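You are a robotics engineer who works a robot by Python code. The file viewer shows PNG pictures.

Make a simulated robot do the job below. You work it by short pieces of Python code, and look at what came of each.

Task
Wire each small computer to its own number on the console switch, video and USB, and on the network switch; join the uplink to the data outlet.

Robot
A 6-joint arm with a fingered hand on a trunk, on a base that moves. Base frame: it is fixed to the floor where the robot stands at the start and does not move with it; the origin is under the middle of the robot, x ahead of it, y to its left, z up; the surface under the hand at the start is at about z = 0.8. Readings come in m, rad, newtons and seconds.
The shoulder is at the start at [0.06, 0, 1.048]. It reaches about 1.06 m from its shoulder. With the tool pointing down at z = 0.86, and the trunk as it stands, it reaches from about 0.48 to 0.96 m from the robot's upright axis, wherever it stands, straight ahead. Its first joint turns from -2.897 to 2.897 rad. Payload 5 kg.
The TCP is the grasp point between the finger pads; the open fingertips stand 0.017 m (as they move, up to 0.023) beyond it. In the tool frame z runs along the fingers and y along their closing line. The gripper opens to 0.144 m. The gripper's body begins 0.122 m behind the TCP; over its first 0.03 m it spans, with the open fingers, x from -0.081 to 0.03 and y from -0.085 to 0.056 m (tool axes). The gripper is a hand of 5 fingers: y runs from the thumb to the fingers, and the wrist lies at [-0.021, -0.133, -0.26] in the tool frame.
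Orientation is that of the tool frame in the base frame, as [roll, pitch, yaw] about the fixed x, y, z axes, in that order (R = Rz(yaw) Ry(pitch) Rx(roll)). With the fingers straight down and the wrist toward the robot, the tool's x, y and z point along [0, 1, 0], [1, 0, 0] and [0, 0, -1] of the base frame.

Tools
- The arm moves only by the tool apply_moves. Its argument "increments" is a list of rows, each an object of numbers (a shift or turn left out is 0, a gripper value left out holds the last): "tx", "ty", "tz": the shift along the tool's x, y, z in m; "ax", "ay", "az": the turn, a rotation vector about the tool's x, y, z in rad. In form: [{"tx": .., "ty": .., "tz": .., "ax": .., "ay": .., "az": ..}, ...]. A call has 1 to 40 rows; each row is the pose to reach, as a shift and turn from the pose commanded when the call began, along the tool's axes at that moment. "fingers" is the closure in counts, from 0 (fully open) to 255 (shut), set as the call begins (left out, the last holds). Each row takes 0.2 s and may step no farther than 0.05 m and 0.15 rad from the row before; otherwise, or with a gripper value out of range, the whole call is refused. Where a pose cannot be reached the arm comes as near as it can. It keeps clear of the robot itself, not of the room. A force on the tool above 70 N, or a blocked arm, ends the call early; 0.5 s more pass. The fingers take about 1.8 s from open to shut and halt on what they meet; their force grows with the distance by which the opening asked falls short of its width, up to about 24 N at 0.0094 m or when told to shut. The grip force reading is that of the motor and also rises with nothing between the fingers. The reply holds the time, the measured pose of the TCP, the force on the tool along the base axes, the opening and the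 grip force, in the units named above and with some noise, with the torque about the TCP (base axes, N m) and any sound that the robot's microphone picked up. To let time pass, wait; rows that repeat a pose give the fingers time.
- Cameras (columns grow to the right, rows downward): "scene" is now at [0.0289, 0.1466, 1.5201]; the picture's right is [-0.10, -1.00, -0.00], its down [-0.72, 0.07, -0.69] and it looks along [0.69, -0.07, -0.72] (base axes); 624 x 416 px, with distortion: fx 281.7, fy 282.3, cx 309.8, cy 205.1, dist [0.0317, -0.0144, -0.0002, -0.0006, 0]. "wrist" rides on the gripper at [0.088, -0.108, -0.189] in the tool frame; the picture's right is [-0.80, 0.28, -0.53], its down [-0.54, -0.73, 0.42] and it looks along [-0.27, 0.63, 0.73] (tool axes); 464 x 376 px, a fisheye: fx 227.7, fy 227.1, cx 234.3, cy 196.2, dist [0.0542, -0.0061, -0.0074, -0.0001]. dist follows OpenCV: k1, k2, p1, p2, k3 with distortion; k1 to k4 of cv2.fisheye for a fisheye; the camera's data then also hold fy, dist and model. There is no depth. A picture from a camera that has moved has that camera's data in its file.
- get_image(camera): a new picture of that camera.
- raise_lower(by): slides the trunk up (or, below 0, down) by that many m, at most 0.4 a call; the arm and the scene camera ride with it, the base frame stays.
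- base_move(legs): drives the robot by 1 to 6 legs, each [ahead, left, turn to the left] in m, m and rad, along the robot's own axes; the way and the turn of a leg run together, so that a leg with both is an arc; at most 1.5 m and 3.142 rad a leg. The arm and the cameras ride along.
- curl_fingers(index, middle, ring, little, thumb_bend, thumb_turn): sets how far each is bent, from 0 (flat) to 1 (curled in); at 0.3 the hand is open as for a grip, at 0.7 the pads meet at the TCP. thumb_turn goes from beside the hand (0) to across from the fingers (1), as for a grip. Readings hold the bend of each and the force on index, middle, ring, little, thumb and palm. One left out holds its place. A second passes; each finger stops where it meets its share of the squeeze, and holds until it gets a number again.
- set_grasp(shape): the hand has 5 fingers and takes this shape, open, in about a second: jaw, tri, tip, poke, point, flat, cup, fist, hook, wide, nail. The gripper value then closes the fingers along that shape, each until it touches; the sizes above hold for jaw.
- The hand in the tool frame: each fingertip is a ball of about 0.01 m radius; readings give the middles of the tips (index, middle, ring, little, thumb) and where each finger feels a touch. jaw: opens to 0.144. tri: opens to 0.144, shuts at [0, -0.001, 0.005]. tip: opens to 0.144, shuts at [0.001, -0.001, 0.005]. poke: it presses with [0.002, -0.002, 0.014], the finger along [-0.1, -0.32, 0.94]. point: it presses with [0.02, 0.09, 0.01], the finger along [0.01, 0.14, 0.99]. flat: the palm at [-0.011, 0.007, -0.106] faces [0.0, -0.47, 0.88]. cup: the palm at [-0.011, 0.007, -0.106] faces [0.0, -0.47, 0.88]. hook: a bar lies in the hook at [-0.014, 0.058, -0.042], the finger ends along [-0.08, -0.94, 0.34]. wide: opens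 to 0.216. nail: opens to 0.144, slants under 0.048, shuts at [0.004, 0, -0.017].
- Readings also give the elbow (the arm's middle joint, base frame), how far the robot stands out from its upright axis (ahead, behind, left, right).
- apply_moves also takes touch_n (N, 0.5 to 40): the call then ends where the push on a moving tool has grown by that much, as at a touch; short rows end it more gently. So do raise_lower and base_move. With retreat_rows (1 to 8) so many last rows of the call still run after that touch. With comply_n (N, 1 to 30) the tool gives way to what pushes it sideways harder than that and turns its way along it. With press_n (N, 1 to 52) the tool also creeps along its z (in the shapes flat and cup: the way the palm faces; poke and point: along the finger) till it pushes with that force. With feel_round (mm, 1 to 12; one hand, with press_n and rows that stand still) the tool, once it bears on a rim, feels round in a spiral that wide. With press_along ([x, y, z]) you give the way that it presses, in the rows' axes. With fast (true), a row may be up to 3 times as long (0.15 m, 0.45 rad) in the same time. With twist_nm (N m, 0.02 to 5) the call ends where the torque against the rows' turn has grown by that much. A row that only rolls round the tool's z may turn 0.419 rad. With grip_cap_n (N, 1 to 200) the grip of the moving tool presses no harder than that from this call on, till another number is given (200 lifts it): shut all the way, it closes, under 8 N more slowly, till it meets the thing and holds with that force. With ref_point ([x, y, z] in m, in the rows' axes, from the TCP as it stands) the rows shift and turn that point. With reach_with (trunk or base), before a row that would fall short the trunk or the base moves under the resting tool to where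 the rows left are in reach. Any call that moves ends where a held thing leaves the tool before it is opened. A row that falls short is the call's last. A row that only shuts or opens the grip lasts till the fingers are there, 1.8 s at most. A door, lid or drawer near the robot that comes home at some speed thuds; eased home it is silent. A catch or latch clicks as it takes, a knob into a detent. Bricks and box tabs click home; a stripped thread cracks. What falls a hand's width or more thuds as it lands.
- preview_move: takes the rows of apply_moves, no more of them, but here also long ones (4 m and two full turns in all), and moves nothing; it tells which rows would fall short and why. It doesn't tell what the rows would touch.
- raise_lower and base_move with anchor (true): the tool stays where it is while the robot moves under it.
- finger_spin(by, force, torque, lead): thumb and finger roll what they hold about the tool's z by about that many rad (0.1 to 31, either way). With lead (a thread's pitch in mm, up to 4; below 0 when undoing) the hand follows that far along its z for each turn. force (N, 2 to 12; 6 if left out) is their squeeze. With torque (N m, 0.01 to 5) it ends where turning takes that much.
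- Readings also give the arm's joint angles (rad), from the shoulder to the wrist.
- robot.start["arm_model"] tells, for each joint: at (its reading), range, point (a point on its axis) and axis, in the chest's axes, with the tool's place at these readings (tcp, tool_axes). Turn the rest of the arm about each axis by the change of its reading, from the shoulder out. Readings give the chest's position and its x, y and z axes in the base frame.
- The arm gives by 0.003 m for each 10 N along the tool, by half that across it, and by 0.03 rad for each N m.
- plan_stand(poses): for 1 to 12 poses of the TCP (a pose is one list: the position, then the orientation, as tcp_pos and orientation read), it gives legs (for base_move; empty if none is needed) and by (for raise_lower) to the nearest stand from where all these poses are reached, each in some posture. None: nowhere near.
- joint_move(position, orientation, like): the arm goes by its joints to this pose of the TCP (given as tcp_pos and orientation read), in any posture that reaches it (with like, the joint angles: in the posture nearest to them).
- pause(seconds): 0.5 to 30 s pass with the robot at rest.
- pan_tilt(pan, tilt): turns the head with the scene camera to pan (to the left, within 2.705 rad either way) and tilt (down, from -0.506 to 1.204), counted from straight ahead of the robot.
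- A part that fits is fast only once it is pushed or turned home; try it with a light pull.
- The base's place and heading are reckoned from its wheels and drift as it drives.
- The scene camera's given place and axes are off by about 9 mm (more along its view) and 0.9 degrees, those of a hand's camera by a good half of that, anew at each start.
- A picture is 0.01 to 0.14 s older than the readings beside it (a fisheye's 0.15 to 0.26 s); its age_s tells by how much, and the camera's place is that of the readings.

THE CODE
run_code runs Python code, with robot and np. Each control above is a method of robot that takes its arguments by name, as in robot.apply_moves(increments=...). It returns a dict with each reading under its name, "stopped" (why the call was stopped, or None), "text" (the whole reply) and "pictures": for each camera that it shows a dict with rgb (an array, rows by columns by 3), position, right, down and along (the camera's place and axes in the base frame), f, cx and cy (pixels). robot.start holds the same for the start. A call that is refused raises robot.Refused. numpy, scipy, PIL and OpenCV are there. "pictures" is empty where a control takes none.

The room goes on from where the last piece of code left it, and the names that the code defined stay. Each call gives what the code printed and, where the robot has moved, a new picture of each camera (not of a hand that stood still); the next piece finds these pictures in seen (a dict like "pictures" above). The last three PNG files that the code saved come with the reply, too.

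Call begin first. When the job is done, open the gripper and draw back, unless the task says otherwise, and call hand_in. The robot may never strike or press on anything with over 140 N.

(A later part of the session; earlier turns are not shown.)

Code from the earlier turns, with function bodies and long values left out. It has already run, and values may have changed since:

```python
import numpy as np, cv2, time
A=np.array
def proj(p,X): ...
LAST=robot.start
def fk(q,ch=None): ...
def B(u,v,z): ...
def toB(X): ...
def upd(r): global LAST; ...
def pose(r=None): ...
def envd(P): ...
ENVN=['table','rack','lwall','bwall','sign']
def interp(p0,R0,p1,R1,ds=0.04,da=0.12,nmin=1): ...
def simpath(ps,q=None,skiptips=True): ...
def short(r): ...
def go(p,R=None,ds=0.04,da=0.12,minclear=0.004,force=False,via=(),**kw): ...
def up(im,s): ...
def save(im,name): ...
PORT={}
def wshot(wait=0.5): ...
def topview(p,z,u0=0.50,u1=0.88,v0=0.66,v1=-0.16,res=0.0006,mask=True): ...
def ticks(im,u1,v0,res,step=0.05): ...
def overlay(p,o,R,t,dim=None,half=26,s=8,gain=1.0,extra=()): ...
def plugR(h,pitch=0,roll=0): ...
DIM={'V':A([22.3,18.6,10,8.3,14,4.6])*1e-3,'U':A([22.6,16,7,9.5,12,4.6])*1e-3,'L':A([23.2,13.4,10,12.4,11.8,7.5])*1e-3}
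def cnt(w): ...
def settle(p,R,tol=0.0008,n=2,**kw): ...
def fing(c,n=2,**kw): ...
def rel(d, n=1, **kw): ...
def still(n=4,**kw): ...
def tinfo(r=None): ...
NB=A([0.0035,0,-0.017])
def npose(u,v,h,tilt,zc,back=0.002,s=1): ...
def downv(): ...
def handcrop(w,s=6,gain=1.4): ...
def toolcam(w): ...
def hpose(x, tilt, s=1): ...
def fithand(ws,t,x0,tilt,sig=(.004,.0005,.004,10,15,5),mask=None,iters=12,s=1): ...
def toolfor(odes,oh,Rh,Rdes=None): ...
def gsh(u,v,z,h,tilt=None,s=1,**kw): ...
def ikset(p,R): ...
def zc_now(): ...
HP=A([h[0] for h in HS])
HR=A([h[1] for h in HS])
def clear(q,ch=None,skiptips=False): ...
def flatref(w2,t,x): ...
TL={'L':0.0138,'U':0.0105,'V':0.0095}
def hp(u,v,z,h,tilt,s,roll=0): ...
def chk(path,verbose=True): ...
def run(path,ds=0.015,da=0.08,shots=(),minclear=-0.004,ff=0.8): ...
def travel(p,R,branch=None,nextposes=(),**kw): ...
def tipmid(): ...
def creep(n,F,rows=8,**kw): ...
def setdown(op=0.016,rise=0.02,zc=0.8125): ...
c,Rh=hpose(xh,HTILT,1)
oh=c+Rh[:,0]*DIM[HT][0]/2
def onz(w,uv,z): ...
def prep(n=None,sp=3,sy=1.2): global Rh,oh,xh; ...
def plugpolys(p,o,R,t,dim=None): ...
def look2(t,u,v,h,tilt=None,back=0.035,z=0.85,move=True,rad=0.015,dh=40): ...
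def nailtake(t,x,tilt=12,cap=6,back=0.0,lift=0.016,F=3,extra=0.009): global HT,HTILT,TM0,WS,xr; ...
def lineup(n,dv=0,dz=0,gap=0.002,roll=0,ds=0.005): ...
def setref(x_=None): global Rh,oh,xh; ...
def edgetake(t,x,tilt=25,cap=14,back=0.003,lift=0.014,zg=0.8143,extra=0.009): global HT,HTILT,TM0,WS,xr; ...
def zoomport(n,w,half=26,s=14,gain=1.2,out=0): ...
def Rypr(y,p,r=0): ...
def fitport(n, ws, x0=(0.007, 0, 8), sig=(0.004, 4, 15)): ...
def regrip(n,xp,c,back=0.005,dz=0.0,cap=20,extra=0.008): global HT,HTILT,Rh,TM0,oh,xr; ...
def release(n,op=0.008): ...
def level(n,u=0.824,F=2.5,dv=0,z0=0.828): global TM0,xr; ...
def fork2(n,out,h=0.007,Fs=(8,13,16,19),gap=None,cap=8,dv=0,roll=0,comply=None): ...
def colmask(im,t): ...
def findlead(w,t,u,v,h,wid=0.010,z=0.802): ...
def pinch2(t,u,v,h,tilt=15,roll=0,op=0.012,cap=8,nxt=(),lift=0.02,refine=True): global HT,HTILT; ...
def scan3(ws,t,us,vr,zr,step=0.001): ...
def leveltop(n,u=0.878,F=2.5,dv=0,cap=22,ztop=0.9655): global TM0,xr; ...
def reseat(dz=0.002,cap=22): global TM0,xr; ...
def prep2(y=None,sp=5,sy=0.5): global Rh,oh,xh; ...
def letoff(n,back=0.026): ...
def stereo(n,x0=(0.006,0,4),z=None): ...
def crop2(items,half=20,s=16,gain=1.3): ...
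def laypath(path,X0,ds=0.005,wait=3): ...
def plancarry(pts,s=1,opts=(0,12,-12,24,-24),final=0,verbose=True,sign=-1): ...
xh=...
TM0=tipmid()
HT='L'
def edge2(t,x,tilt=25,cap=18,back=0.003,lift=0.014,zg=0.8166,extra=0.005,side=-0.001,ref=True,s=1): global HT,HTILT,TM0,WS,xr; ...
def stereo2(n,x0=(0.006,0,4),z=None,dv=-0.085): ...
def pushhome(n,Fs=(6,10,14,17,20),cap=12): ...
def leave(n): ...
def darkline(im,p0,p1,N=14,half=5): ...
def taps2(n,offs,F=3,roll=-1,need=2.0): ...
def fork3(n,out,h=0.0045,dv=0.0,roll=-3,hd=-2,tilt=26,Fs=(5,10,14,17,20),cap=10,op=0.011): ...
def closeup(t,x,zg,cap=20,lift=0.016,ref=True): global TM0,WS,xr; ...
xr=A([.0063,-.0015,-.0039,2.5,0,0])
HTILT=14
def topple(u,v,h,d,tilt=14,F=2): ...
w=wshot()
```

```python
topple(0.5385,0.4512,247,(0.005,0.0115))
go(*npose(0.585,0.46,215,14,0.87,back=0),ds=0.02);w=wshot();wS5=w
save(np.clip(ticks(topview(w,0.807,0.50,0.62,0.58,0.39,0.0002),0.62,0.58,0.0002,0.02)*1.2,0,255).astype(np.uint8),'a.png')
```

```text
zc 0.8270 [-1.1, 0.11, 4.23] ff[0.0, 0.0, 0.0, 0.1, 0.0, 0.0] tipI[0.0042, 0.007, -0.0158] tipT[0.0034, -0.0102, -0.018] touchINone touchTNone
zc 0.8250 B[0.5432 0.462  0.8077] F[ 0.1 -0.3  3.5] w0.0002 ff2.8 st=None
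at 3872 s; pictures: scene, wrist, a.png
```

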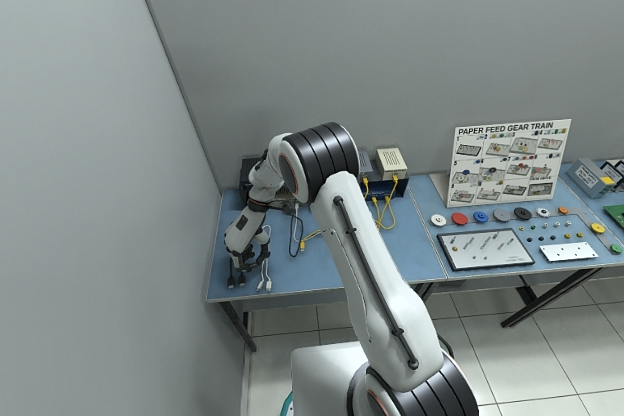

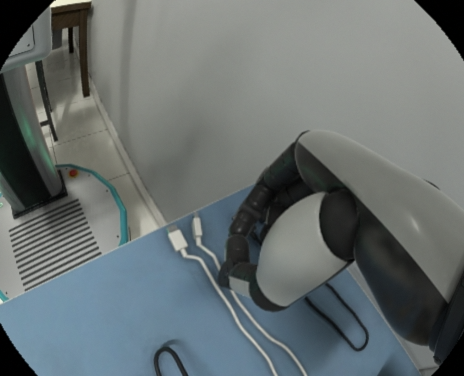

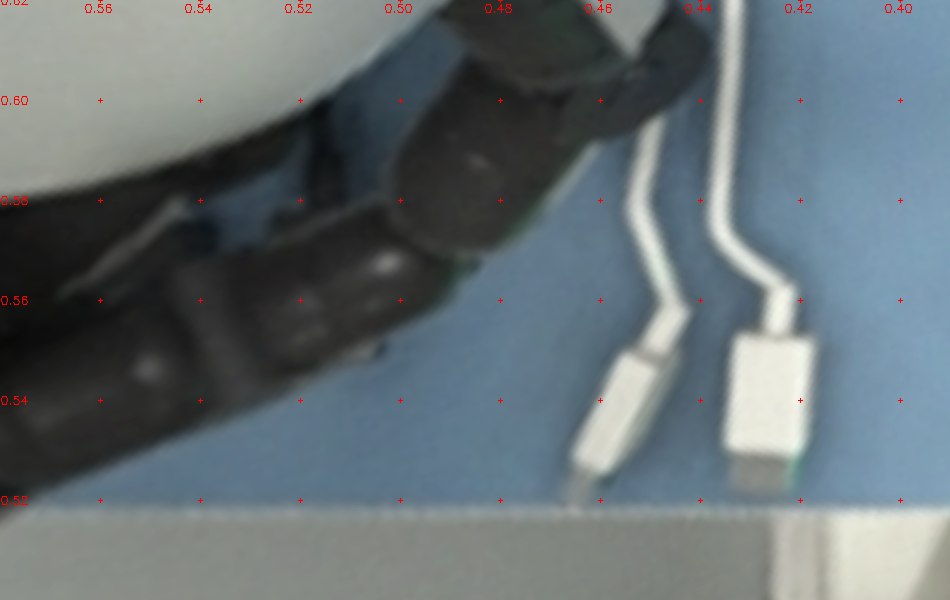

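```python
go(*npose(0.533,0.4385,247,14,0.85,back=0),ds=0.015)
p,R=npose(0.533,0.4385,247,14,0.830,back=0);go(p,R,ds=0.006);settle(p,R)
rel([0,0,0.8215-zc_now()],n=6,touch_n=1.5);r=still(3);print('zc %.4f'%zc_now(),r['mean force'],r['stopped'])
rel([0.0075,0.0175,0],n=12);print(short(LAST));rel([0,0,0.03],n=4)
go(*npose(0.59,0.47,215,14,0.87,back=0),ds=0.02);w=wshot();wS5=w
save(np.clip(ticks(topview(w,0.807,0.50,0.62,0.58,0.39,0.0002),0.62,0.58,0.0002,0.02)*1.2,0,255).astype(np.uint8),'a.png')
```

```text
zc 0.8215 [0.17, 0.12, 0.14] None
B[0.5384 0.454  0.8039] F[ 0.5 -0.4  0.1] w0.0002 ff3.7 st=None
at 3884 s; pictures: scene, wrist, a.png
```

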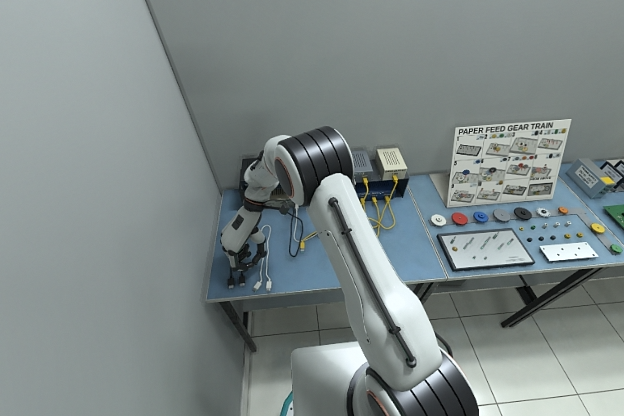

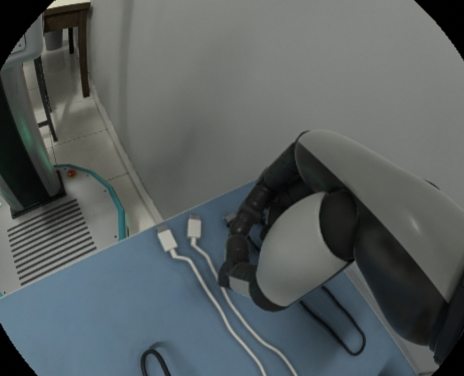

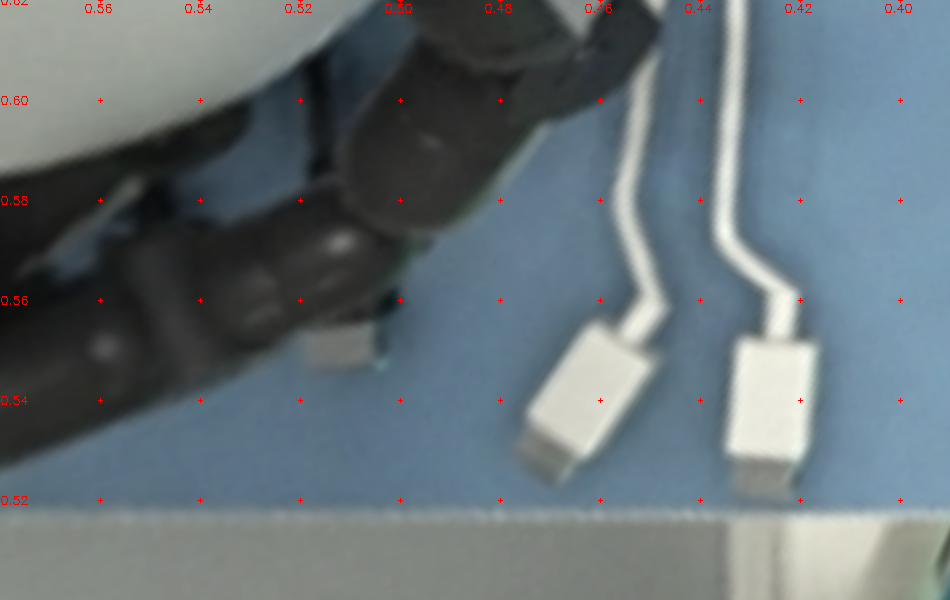

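```python
gsh(0.62,0.44,0.92,150,tilt=20)
travel(*npose(0.66,0.44,40,20,0.95,back=0),branch=-1,fingers=cnt(0.03),grip_cap_n=200);w=wshot();wS6=w
q=proj(w,A([B(0.9985,0.643,z) for z in np.linspace(0.9,1.25,8)]));print(np.round(q))
im=up(w['rgb'],2)
for a in q: cv2.circle(im,(int(a[0]*2+1),int(a[1]*2+1)),2,(255,0,0),-1)
save(im,'a.png')
for nn,rl in (('K1V',6),('K1V',9),('P1V',9),('P1V',12),('P1U',8),('K1U',8)):
    b=toB(PORT[nn])
    for qq in ikset(*hp(0.838,b[1]-0.002,b[2]+0.011,0,25,1,rl)):
        p_,R_,pts,axs=fk(qq);print(nn,rl,np.round(qq,2),np.round(toB(pts[4]),3),np.round(toB(axs[4]),2),np.round(toB(pts[3]),3),clear(qq,skiptips=True))
```

```text
[[ 31. 127.]
 [ 22. 103.]
 [ 13.  77.]
 [  6.  48.]
 [  0.  18.]
 [ -1. -13.]
 [  1. -43.]
 [  9. -68.]]
K1V 6 [-0.64  1.13  0.    1.16  2.71 -1.26  0.07] [0.713 0.576 1.053] [ 0.97 -0.25 -0.06] [0.546 0.449 1.237] (0.01096805974374497, 'lwall', 10)
K1V 6 [-0.64  1.13  0.    1.16 -1.13  1.26  2.51] [0.713 0.576 1.053] [-0.33  0.2  -0.92] [0.546 0.448 1.237] (0.011040206972836628, 'lwall', 10)
K1V 9 [-0.62  1.1   0.    1.2   2.7  -1.19  0.05] [0.713 0.564 1.059] [ 0.96 -0.26 -0.06] [0.546 0.441 1.246] (0.022775497432417843, 'lwall', 10)
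K1V 9 [-0.62  1.1   0.    1.2  -1.09  1.19  2.54] [0.713 0.564 1.059] [-0.35  0.24 -0.91] [0.546 0.441 1.246] (0.022850085969874853, 'lwall', 10)
P1V 9 [-0.64  0.93  0.    1.21  2.82 -1.35 -0.01] [0.713 0.579 1.171] [ 0.95 -0.3  -0.04] [0.527 0.436 1.322] (0.008186247684497092, 'lwall', 10)
P1V 9 [-0.64  0.93  0.    1.21 -1.08  1.35  2.37] [0.713 0.579 1.171] [-0.24  0.33 -0.91] [0.527 0.436 1.322] (0.00825773581516491, 'lwall', 10)
P1V 12 [-0.63  0.9   0.    1.25  2.83 -1.28 -0.03] [0.713 0.567 1.176] [ 0.95 -0.32 -0.05] [0.526 0.427 1.329] (0.020265016383836418, 'lwall', 10)
P1V 12 [-0.63  0.9   0.    1.25 -1.03  1.28  2.4 ] [0.713 0.567 1.176] [-0.26  0.36 -0.9 ] [0.526 0.427 1.33 ] (0.020338507901556044, 'lwall', 10)
P1U 8 [-0.59  0.86  0.    1.34  2.75 -1.28 -0.02] [0.713 0.538 1.169] [ 0.95 -0.32 -0.03] [0.528 0.41  1.334] (0.02501121581346702, 'rack', 1)
P1U 8 [-0.59  0.86  0.    1.34 -1.1   1.28  2.41] [0.713 0.538 1.169] [-0.27  0.29 -0.92] [0.528 0.41  1.334] (0.025011199898240383, 'rack', 1)
K1U 8 [-0.57  1.05  0.    1.32  2.62 -1.12  0.05] [0.713 0.524 1.057] [ 0.96 -0.26 -0.06] [0.55  0.416 1.257] (0.019314554235819424, 'rack', 1)
K1U 8 [-0.57  1.05  0.    1.32 -1.13  1.12  2.58] [0.713 0.524 1.057] [-0.38  0.19 -0.9 ] [0.55  0.416 1.257] (0.019314601466515223, 'rack', 1)
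at 3891 s; pictures: scene, wrist, a.png
```

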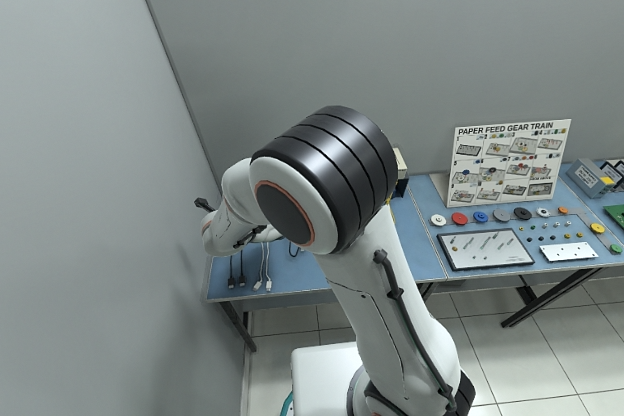

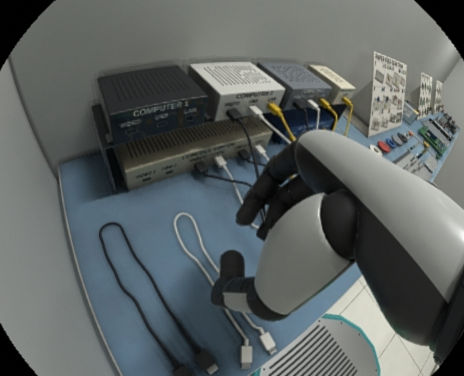

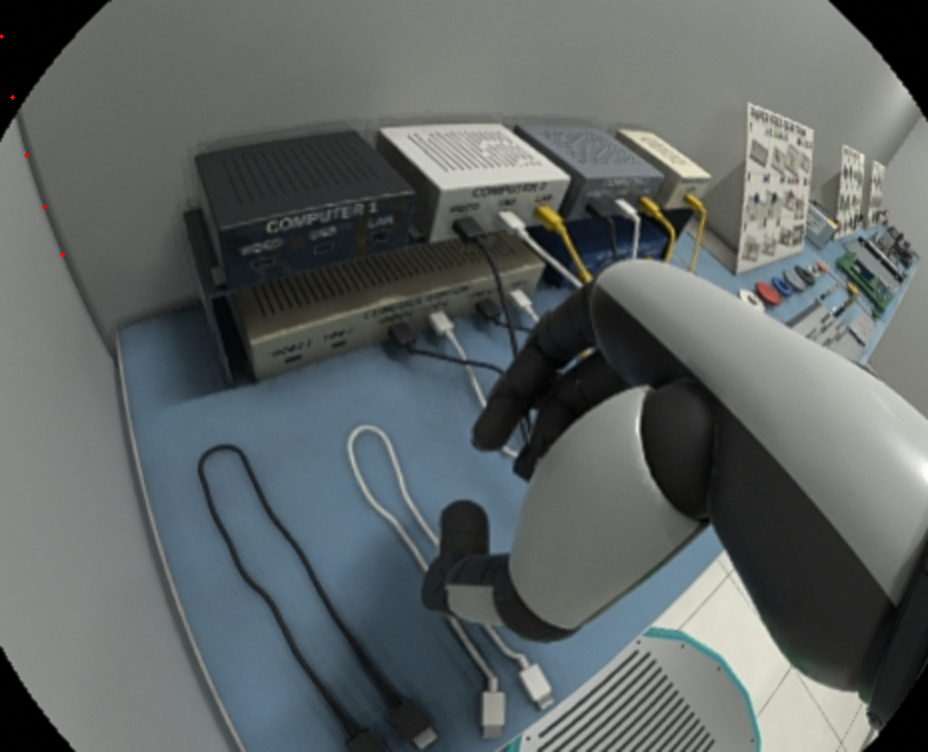

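```python
n='K1V';x,im,w=look2('V',0.567,0.515,180,tilt=25,z=0.86,rad=0.012,dh=20);xB1a=x.copy();print(LAST['joint angles'],clear(A(LAST['joint angles'])));save(im,'a.png')
print(NB)
```

```text
plug [  0.5672   0.5148 186.6752] coarse [  0.568   0.515 184.   ] 0.88
[-0.356, 0.906, 0.0, 1.566, -1.89, -1.216, 1.794] (0.047154700087510784, 'table', 0)
[ 0.0035  0.     -0.017 ]
at 3896 s; pictures: scene, wrist, a.png
```

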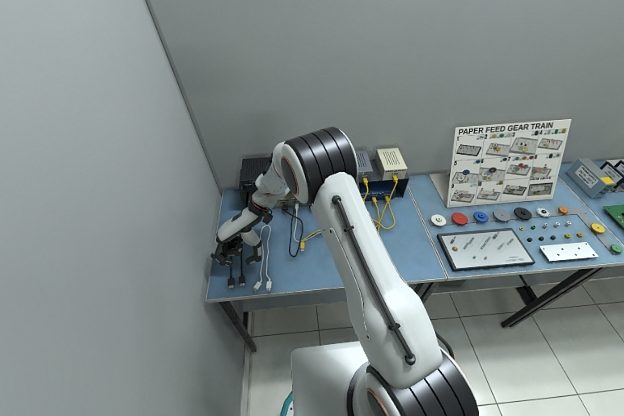

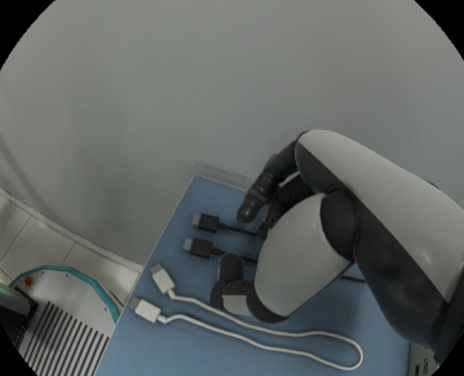

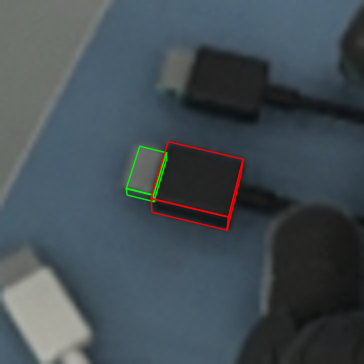

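```python
def edge3(t,x,roll=0,tilt=25,cap=20,back=0.004,lift=0.014,zg=0.8166,extra=0.006,ref=True,zh=0.83,close=True):
    global HT,HTILT
    HT=t;HTILT=tilt;Rp=plugR(x[2]);side=-0.001-0.0086*np.sin(np.radians(roll))
    p,R=hp(x[0],x[1],zh,x[2],tilt,1,roll);p=p-Rp[:,0]*back+Rp[:,1]*side
    go(p,R,fingers=cnt(DIM[t][1]+extra),grip_cap_n=200,ds=0.01);still(2);settle(p,R)
    rel([0,0,zg+0.001-zc_now()],n=6,touch_n=3);r=still(3)
    if r['mean force'][2]<1 and zc_now()>zg+0.0004: rel([0,0,zg-zc_now()],n=2,touch_n=3);r=still(3)
    print('down zc %.4f'%zc_now(),LAST['width'],r['mean force'],tinfo())
    if zc_now()>zg+0.0015 or not close: print('not closed');return handcrop(wshot(),5)
    return closeup(t,x,zc_now(),cap=cap,lift=lift,ref=ref)
im=edge3('V',(x[0],x[1],185),roll=-1.5,back=0.003,extra=0.004,zg=0.8170);save(im,'a.png')
path=plancarry([(0.585,0.50,0.87,170),(0.62,0.48,0.92,130),(0.66,0.47,0.94,90),(0.72,0.48,0.93,55),(0.775,0.495,0.87,36),(0.79,0.497,0.835,35)]);print(path and chk(path))
```

```text
down zc 0.8198 0.0233 [0.04, 0.11, 1.0] ff[0.7, 0.0, 0.0, 0.0, 0.0, 0.0] tipI[0.0044, 0.0217, -0.0161] tipT[0.0033, -0.0232, -0.0178] touchI[-0.0034, 0.0228, -0.008] touchTNone
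not closed
plan 0.76 [-0.69  0.92  0.    1.63  2.05 -0.83 -0.02]
True [-0.69  0.92  0.    1.63  2.05 -0.83 -0.02] (0.01929184357059313, 'lwall', 8) 0.31 every row is in reach

True
at 3902 s; pictures: scene, wrist, a.png
```

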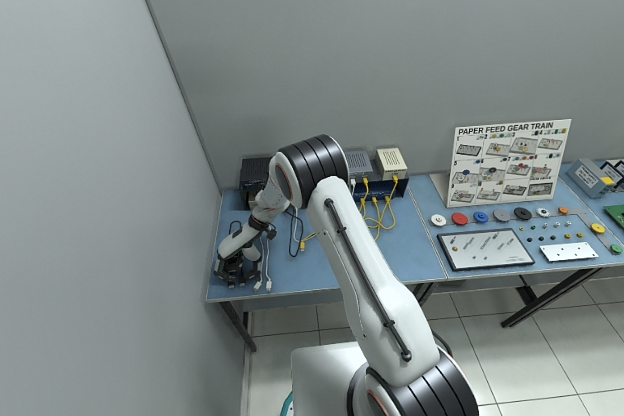

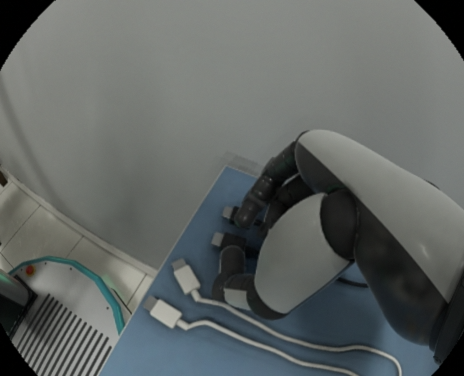

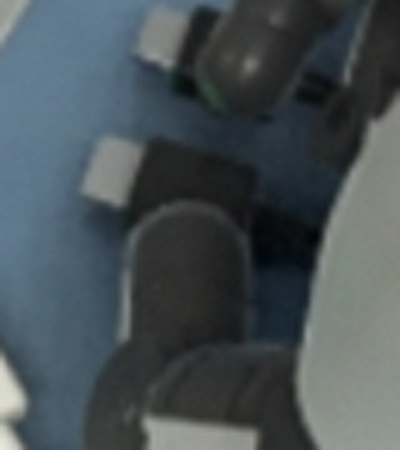

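```python
rel([0,0,0.002]);fing(cnt(0.0145),n=4,grip_cap_n=200);print(LAST['width'],tinfo())
rel([0,0,0.8172-zc_now()],n=5,touch_n=2.5);r=still(3);print('zc %.4f'%zc_now(),r['mean force'],tinfo())
if zc_now()<0.8186: im=closeup('V',x,zc_now(),cap=20,lift=0.014);save(im,'a.png')
else: save(handcrop(wshot(),5),'a.png')
```

```text
0.0141 ff[0.0, 0.0, 0.0, 0.0, 0.2, 0.0] tipI[0.0041, 0.0175, -0.016] tipT[0.0029, -0.0195, -0.0182] touchINone touchTNone
zc 0.8227 [0.33, -0.06, 1.09] ff[0.0, 0.0, 0.0, 0.0, 0.4, 0.0] tipI[0.0041, 0.0175, -0.016] tipT[0.0029, -0.0195, -0.0182] touchINone touchT[-0.0031, -0.0109, -0.007]
at 3907 s; pictures: scene, wrist, a.png
```

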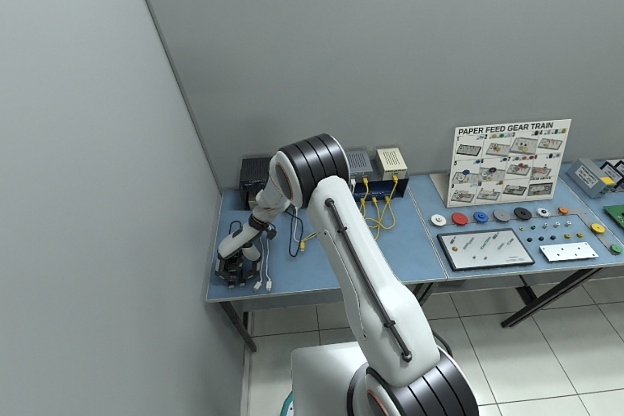

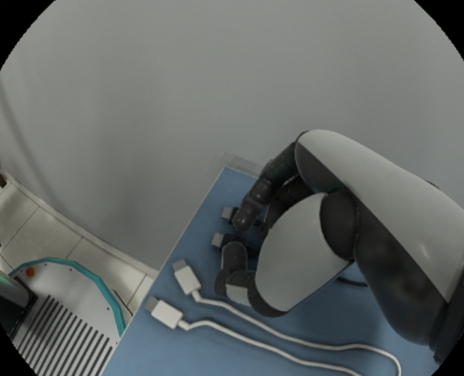

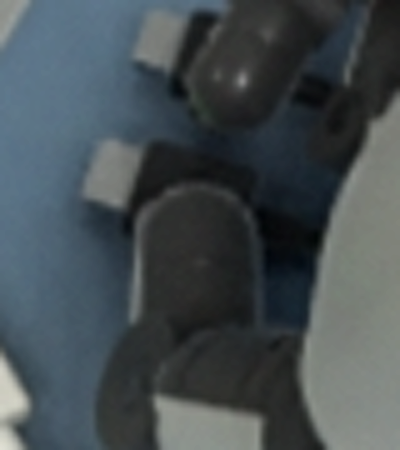

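```python
rel([0,0,0.0015]);rel([0,-0.0022,0]);rel([0,0,0.8172-zc_now()],n=6,touch_n=2.5);r=still(3);print('zc %.4f'%zc_now(),r['mean force'],tinfo())
if zc_now()<0.8189: im=closeup('V',x,zc_now(),cap=20,lift=0.014);save(im,'a.png')
else: save(handcrop(wshot(),5),'a.png')
```

```text
zc 0.8189 [-0.23, -0.09, 1.03] ff[0.9, 0.0, 0.1, 0.0, 0.0, 0.0] tipI[0.0041, 0.0175, -0.016] tipT[0.0029, -0.0195, -0.0182] touchI[-0.0003, 0.0262, -0.0083] touchTNone
zc 0.8189 ff[0.9, 0.0, 0.1, 0.0, 0.0, 0.0] tipI[0.0041, 0.0175, -0.016] tipT[0.0029, -0.0195, -0.0182] touchI[-0.0003, 0.0262, -0.0083] touchTNone
shut zc 0.8190 B[0.5666 0.514  0.8021] F[-0.6  0.3  0.5] w0.0116 ff9.2 st=None  ff[8.8, 0.1, 0.0, 0.1, 8.5, 0.0] tipI[0.006, 0.0174, -0.0158] tipT[0.0031, -0.0178, -0.0174] touchI[-0.0018, 0.0118, -0.0074] touchT[-0.002, -0.01, -0.0053]
up B[0.5669 0.5141 0.8148] F[0.4 0.3 0.3] w0.0116 ff8.9 st=None  ff[8.1, 0.0, 0.0, 0.0, 8.0, 0.0] tipI[0.006, 0.0174, -0.0158] tipT[0.0031, -0.0178, -0.0174] touchI[-0.0015, 0.0099, -0.0075] touchT[-0.002, -0.0095, -0.0058]
flatref [ 0.0011  0.0001 -0.0039  3.2716  0.2291  1.6648]
at 3916 s; pictures: scene, wrist, a.png
```

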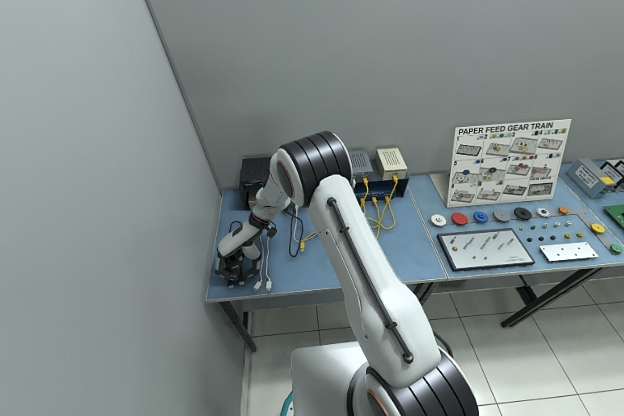

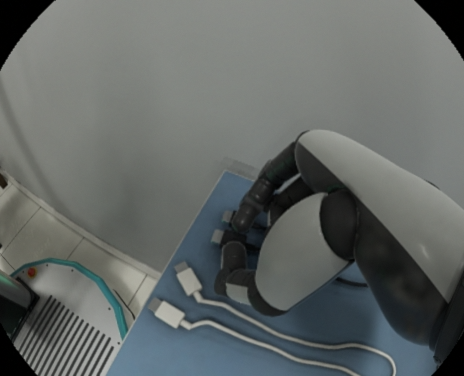

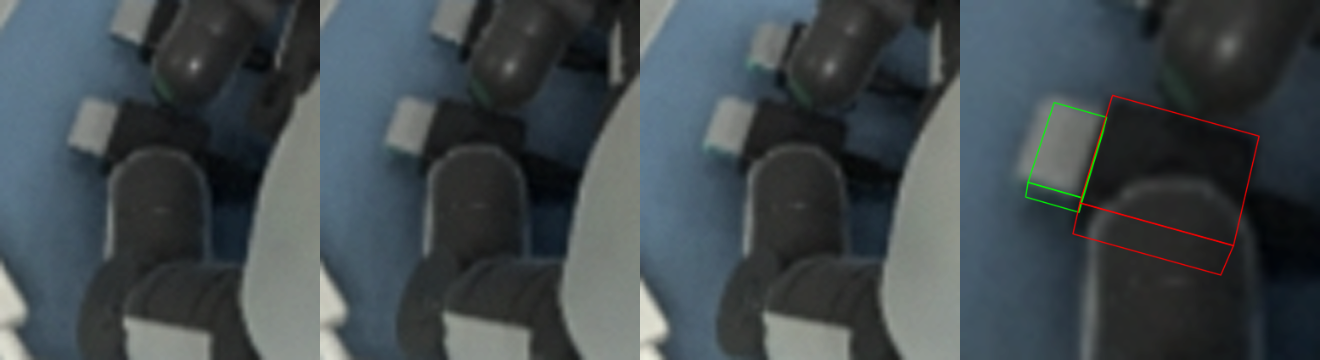

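```python
run([npose(0.59,0.503,183,25,0.83,back=0),npose(0.615,0.493,180,25,0.828,back=0)],ds=0.005,da=0.04)
setdown(op=0.026,rise=0.03,zc=0.818)
x,im,w=look2('V',0.613,0.493,182,tilt=25,z=0.86,rad=0.025);save(im,'a.png')
```

```text
0 B[0.5862 0.5035 0.8142] F[ 0.6 -0.2 -0.2] w0.0115 ff9.2 st=None  8.1 []
1 B[0.6089 0.4915 0.811 ] F[ 0.3  0.6 -0.8] w0.0130 ff9.0 st=None  8.6 []
set zc 0.8195 ff[7.7, 0.0, 0.1, 0.0, 7.6, 0.0] tipI[0.0035, 0.0171, -0.0148] tipT[0.0034, -0.0186, -0.0173] touchI[-0.0017, 0.0102, -0.0071] touchT[-0.002, -0.0101, -0.0071]
plug [  0.6108   0.4913 179.835 ] coarse [  0.611   0.491 178.   ] 0.89
at 3926 s; pictures: scene, wrist, a.png
```

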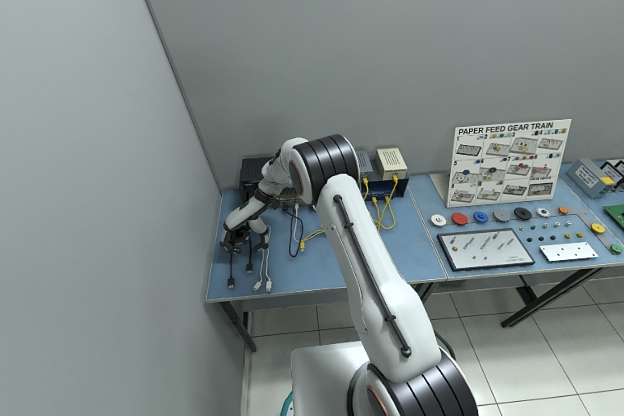

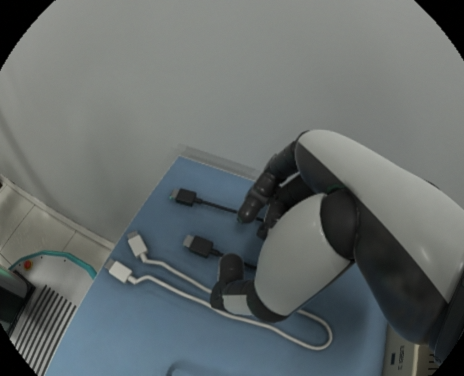

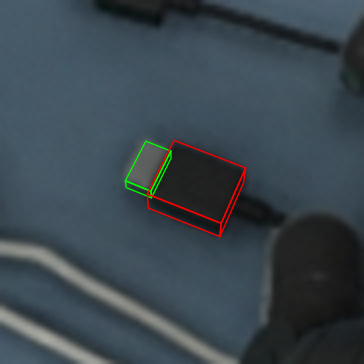

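```python
im=edge3('V',x,roll=10,back=0.0035,extra=0.006,zg=0.8162,lift=0.012);save(im,'a.png')
upd(robot.pause(seconds=4));print(tinfo(),LAST['width']);w4=wshot()
save(np.hstack([np.clip(up(w_['rgb'][215:265,200:260],9).astype(float)*2.2,0,255).astype(np.uint8) for w_ in (WS[1],WS[2],w4)]),'b.png')
```

```text
down zc 0.8166 0.0261 [0.26, 0.13, 0.38] ff[0.1, 0.0, 0.1, 0.0, 0.0, 0.0] tipI[0.003, 0.023, -0.0155] tipT[0.0033, -0.0237, -0.0181] touchINone touchTNone
zc 0.8166 ff[0.1, 0.0, 0.1, 0.0, 0.0, 0.0] tipI[0.003, 0.023, -0.0155] tipT[0.0033, -0.0237, -0.0181] touchINone touchTNone
shut zc 0.8168 B[0.61   0.4897 0.8002] F[0.1 0.1 0.2] w0.0127 ff20.5 st=None  ff[16.5, 0.0, 0.0, 0.0, 17.0, 0.1] tipI[0.0041, 0.017, -0.0164] tipT[0.0029, -0.0193, -0.0181] touchI[-0.0024, 0.0097, -0.0069] touchT[-0.0018, -0.0105, -0.007]
up B[0.6107 0.4906 0.8118] F[ 1.3 -0.9 -0.8] w0.0127 ff20.1 st=None  ff[16.2, 0.0, 0.0, 0.0, 16.9, 0.1] tipI[0.0041, 0.017, -0.0164] tipT[0.0029, -0.0193, -0.0181] touchI[-0.003, 0.01, -0.0082] touchT[-0.0023, -0.0118, -0.0073]
flatref [ 0.002  -0.0005 -0.0062 -1.028   0.2176 -9.9946]
ff[16.4, 0.0, 0.0, 0.0, 16.7, 0.1] tipI[0.0046, 0.0164, -0.016] tipT[0.0029, -0.0193, -0.0181] touchI[-0.0022, 0.0101, -0.0067] touchT[-0.0019, -0.0111, -0.0072] 0.0124
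at 3944 s; pictures: scene, wrist, a.png, b.png
```

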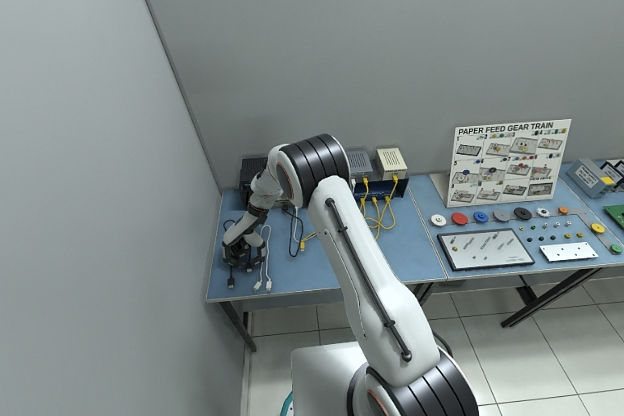

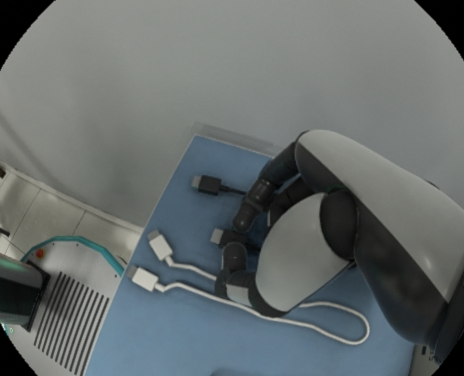

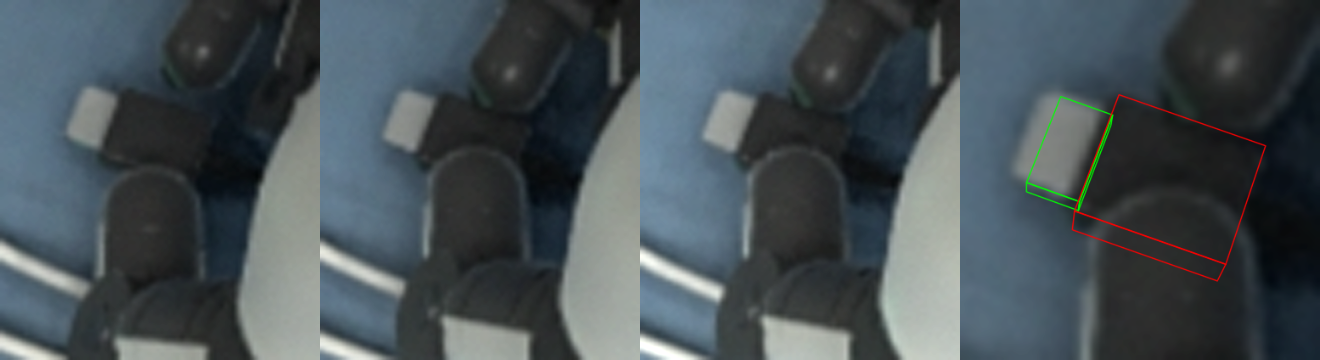

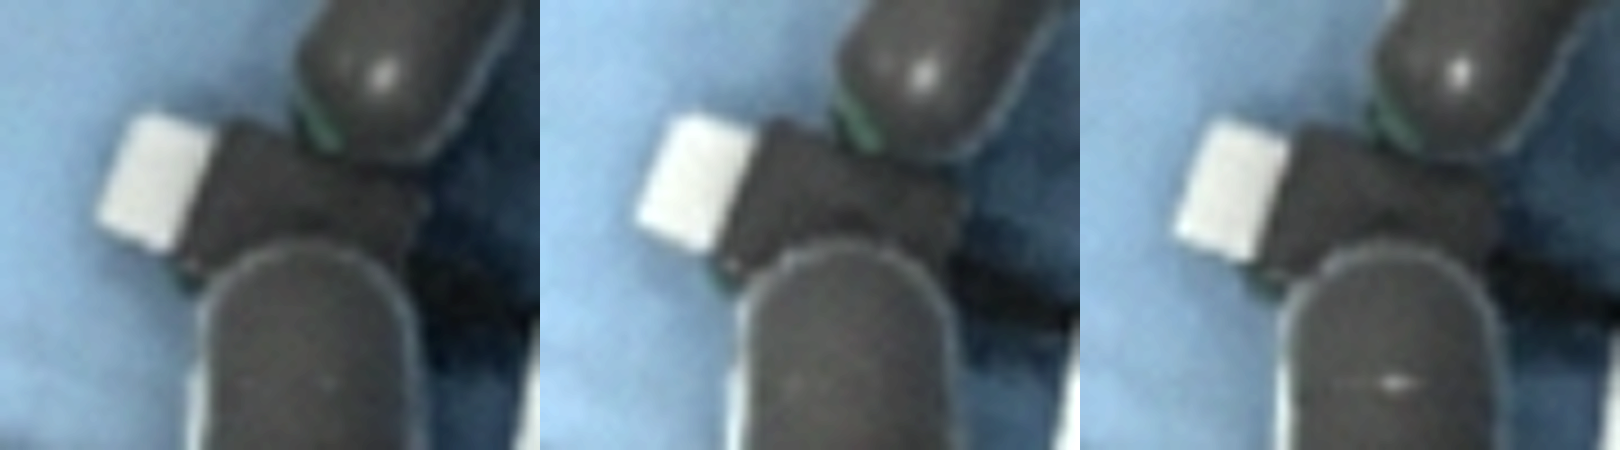

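```python
HROLL=10
def plancarry2(pts,roll,opts=(0,10,-10),sign=-1,minc=0.012):
    p0,R0=pose();beam=[(0,A(LAST['joint angles']),p0,R0,[])]
    for k,(u,v,z,h) in enumerate(pts):
        new=[];last=k==len(pts)-1
        for dt,dr in ([(0,0)] if last else [(a,b) for a in opts for b in (0,10,-10)]):
            p,R=hp(u,v,z,h,HTILT+dt,1,roll+dr)
            for c,q,pp,RR,path in beam:
                ok,q2,w,mj=simpath(interp(pp,RR,p,R,0.02,0.08),q,skiptips=False)
                if ok and (w[0]>minc or (w[1]=='table' and w[0]>0.004)) and mj<0.5 and q2[5]*sign>0.2: new.append((c+mj+abs(dt)/60+abs(dr)/50,q2,p,R,path+[(p,R)]))
        if not new: print('no way at',k);return None
        new.sort(key=lambda b:b[0]);beam=new[:5]
    print('plan',round(beam[0][0],2),np.round(beam[0][1],2));return beam[0][4]
HR[:]=HR  # hand radii unchanged
_clear0=clear
def clear(q,ch=None,skiptips=False):
    p,R,pts,axs=fk(q,ch)
    P=list(p+HP@R.T);Rr=list(HR)
    if skiptips:P=P[5:];Rr=Rr[5:]
    P+= [pts[5],pts[4],pts[4]*0.7+pts[3]*0.3,(pts[4]+pts[3])/2,pts[3],pts[2]];Rr+=[0.05,0.058,0.052,0.055,0.065,0.09]
    D=envd(A(P))-A(Rr)[:,None];i,j=np.unravel_index(D.argmin(),D.shape)
    return float(D.min()),ENVN[j],int(i)
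path=plancarry2([(0.61,0.48,0.87,165),(0.61,0.46,0.92,125),(0.63,0.45,0.93,85),(0.69,0.45,0.92,45),(0.76,0.455,0.88,15),(0.805,0.46,0.84,0)],HROLL);ok=path and chk(path)
if ok: run(path,ds=0.01,da=0.05,shots=(1,3,5));print(clear(A(LAST['joint angles'])))
```

```text
plan 0.97 [-0.64  1.    0.    1.37  2.67 -1.12  0.1 ]
True [-0.64  1.    0.    1.37  2.67 -1.12  0.1 ] (0.024167852483872702, 'lwall', 10) 0.47 every row is in reach

0 B[0.6053 0.4775 0.8533] F[-0.4 -0.4  0. ] w0.0124 ff20.4 st=None  16.3 []
1 B[0.6051 0.4614 0.903 ] F[ 0.2  0.1 -0.6] w0.0123 ff20.2 st=None  16.4 []
2 B[0.6268 0.4564 0.9148] F[ 1.1  0.  -0.9] w0.0123 ff20.2 st=None  16.2 []
3 B[0.6914 0.4571 0.9024] F[-0.1  0.1  0.5] w0.0122 ff19.8 st=None  16.2 []
4 B[0.7624 0.4583 0.8635] F[-0.4  0.5  0.2] w0.0120 ff20.1 st=None  16.0 []
5 B[0.8108 0.4634 0.8239] F[-0.2  0.8  0.5] w0.0120 ff19.5 st=None  16.1 []
(0.024438480860225424, 'lwall', 15)
at 3962 s; pictures: scene, wrist, a.png
```

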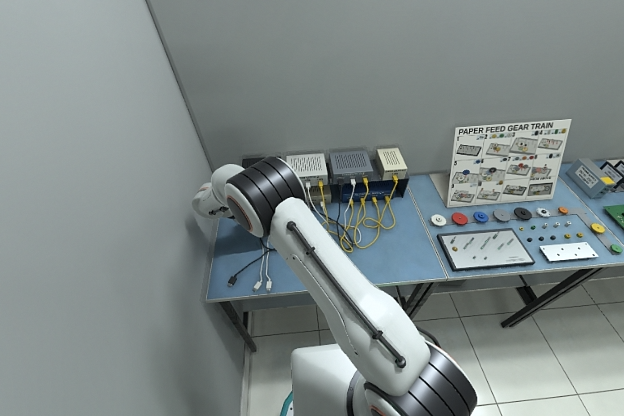

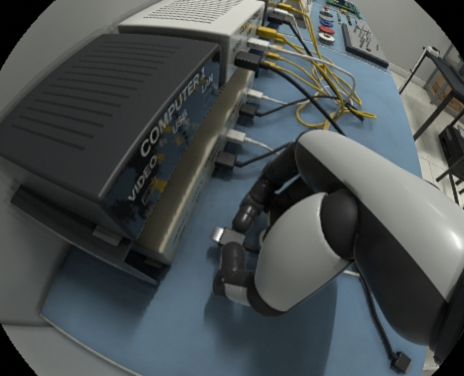

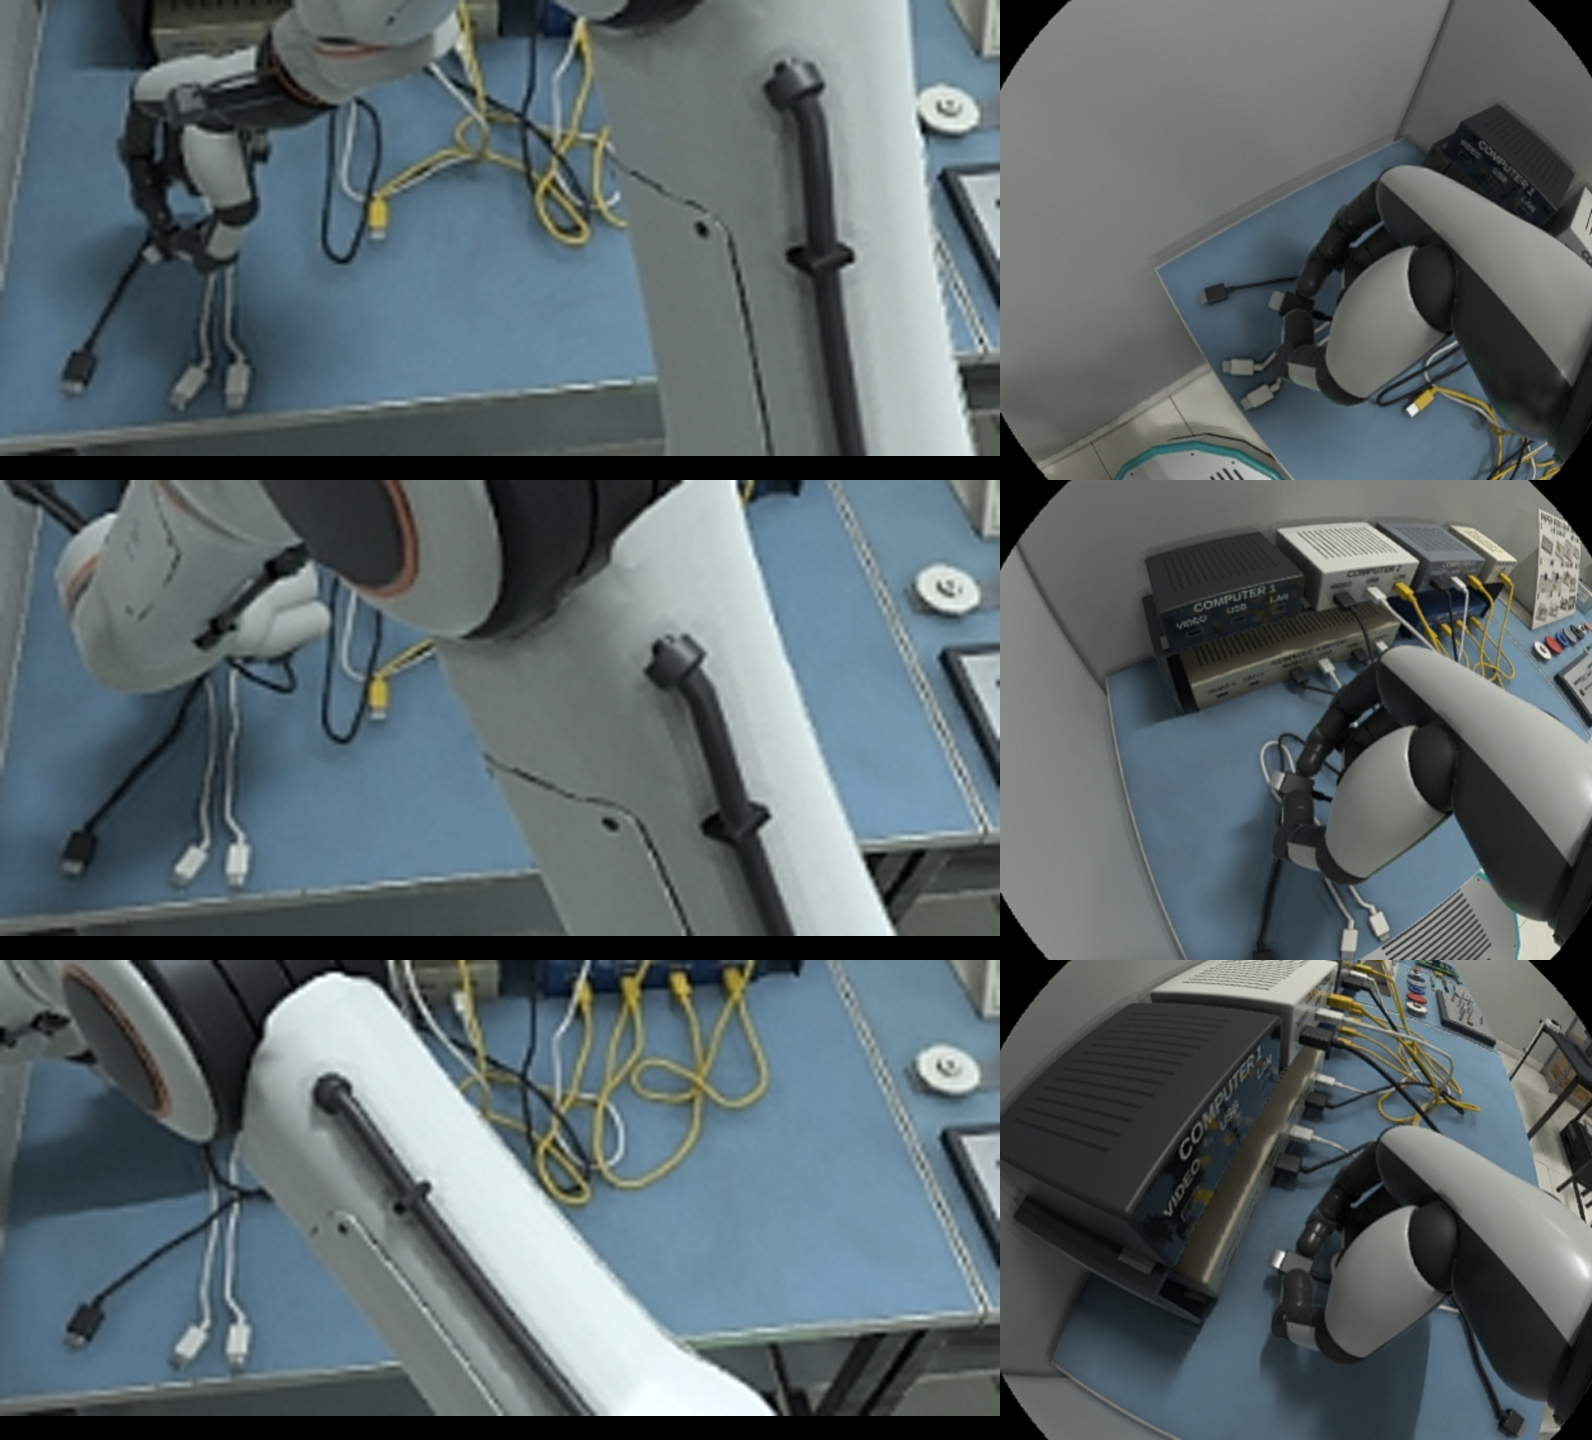

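```python
def prep3(y=None,sp=3,sy=0.5,sr=0.3,gain=1.3):
    global xh,oh,Rh
    ws=[wshot(0.3),wshot(0.3)];y=xr[1] if y is None else y
    xh,sd,(oh,Rh)=fithand(ws,HT,np.r_[xr[0],y,xr[2],xr[3],xr[4],xr[5]],HTILT,sig=(.002,.00005,.002,sy,sp,sr));print('hand',np.round(xh,4),'ref',np.round(xr,4),'w',LAST['width'],tinfo())
    return overlay(toolcam(ws[-1]),oh,Rh,HT,gain=gain)
def level2(u,v,roll,F=2.5,z0=0.829):
    global xr,TM0
    go(*hp(u,v,z0,-xr[3],HTILT,1,roll),ds=0.008,minclear=-0.004);w0=wshot()
    rel([0,0,0.814-zc_now()],n=8,touch_n=1.5);r=still(8,press_n=F,press_along=downv());print('zc %.4f'%zc_now(),r['mean force'],tinfo(),LAST['width']);w=wshot();TM0=tipmid()
    c=toB(pose()[0]+pose()[1]@hpose(xr,HTILT,1)[0]);xr,im=flatref(w,HT,(c[0],c[1],0))
    rel([0,0,0.012],n=4);im2=prep3(sp=1.5,sy=1.2,sr=6)
    return np.hstack([handcrop(w0,4),handcrop(w,4),cv2.resize(im,(360,360)),cv2.resize(im2,(360,360))])
xr[0]=0.003;xr[3]=0;im=level2(0.822,0.463,10);save(im,'a.png');print(clear(A(LAST['joint angles']),skiptips=True))
```

```text
zc 0.8163 [0.56, 0.28, 2.38] ff[17.1, 0.0, 0.1, 0.1, 18.0, 0.1] tipI[0.0038, 0.0158, -0.0142] tipT[0.0027, -0.0195, -0.0169] touchI[-0.0021, 0.0093, -0.0063] touchT[-0.0025, -0.012, -0.0074] 0.0113
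flatref [ 0.0034 -0.0007 -0.0048  0.9494 -0.2586 -9.94  ]
hand [ 0.0035 -0.0007 -0.0045  0.3005  1.5755 -3.9408] ref [ 0.0034 -0.0007 -0.0048  0.9494 -0.2586 -9.94  ] w 0.0111 ff[16.9, 0.0, 0.1, 0.0, 17.8, 0.0] tipI[0.005, 0.0158, -0.015] tipT[0.0027, -0.0195, -0.0169] touchI[-0.0024, 0.0082, -0.0072] touchT[-0.0016, -0.011, -0.007]
(0.021095794627823787, 'lwall', 10)
at 3970 s; pictures: scene, wrist, a.png
```

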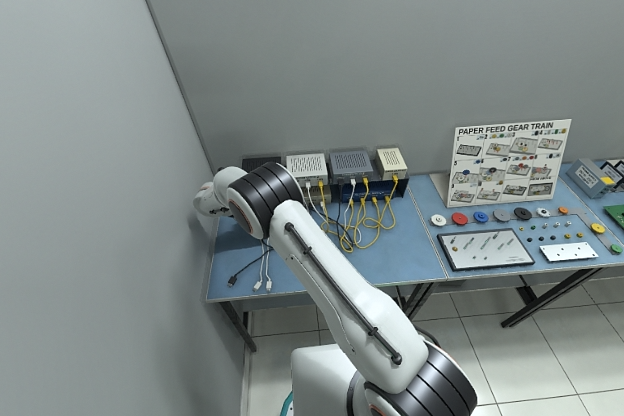

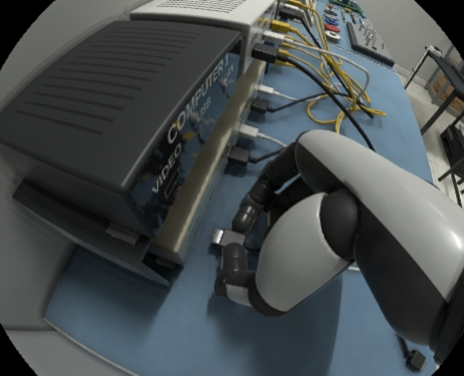

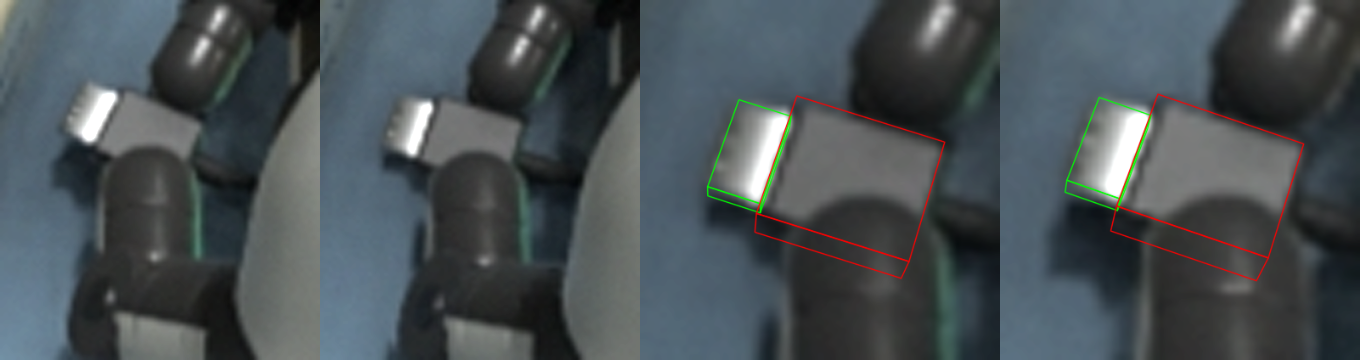

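```python
xr=A([0.0034,-0.0007,-0.0047,0.6,0.8,-9.5]);setref(xr)
p,R=toolfor(PORT[n]+B(-TL[HT]-0.012,0,0.0),oh,Rh);go(p,R,ds=0.005,minclear=0.0);im=prep3(sp=1.5);print(clear(A(LAST['joint angles']),skiptips=True))
lineup(n,0,0,roll=0);d,w,r=creep(n,3,rows=12);save(np.hstack([im,cv2.resize(zoomport(n,w,out=TL[HT]-d[0]/1000,s=10),im.shape[:2])]),'a.png')
```

```text
hand [ 0.0036 -0.0007 -0.0045  0.2717  2.2937 -9.3316] ref [ 0.0034 -0.0007 -0.0047  0.6     0.8    -9.5   ] w 0.0111 ff[16.9, 0.1, 0.0, 0.1, 17.7, 0.0] tipI[0.005, 0.0158, -0.015] tipT[0.0027, -0.0195, -0.0169] touchI[-0.0025, 0.0087, -0.0068] touchT[-0.0015, -0.0115, -0.0073]
(0.015444454555434466, 'lwall', 10)
align corr mm [1.3 0.2 0.1]
creep 3 N depth [ 1.9 -0.8  0.1] F [-2.6  0.   0.3] ff[17.1, 0.0, 0.1, 0.0, 18.5, 0.1] tipI[0.005, 0.0158, -0.015] tipT[0.0027, -0.0195, -0.0169] touchI[-0.002, 0.0097, -0.0069] touchT[-0.0031, -0.011, -0.0075] []
at 3979 s; pictures: scene, wrist, a.png
```

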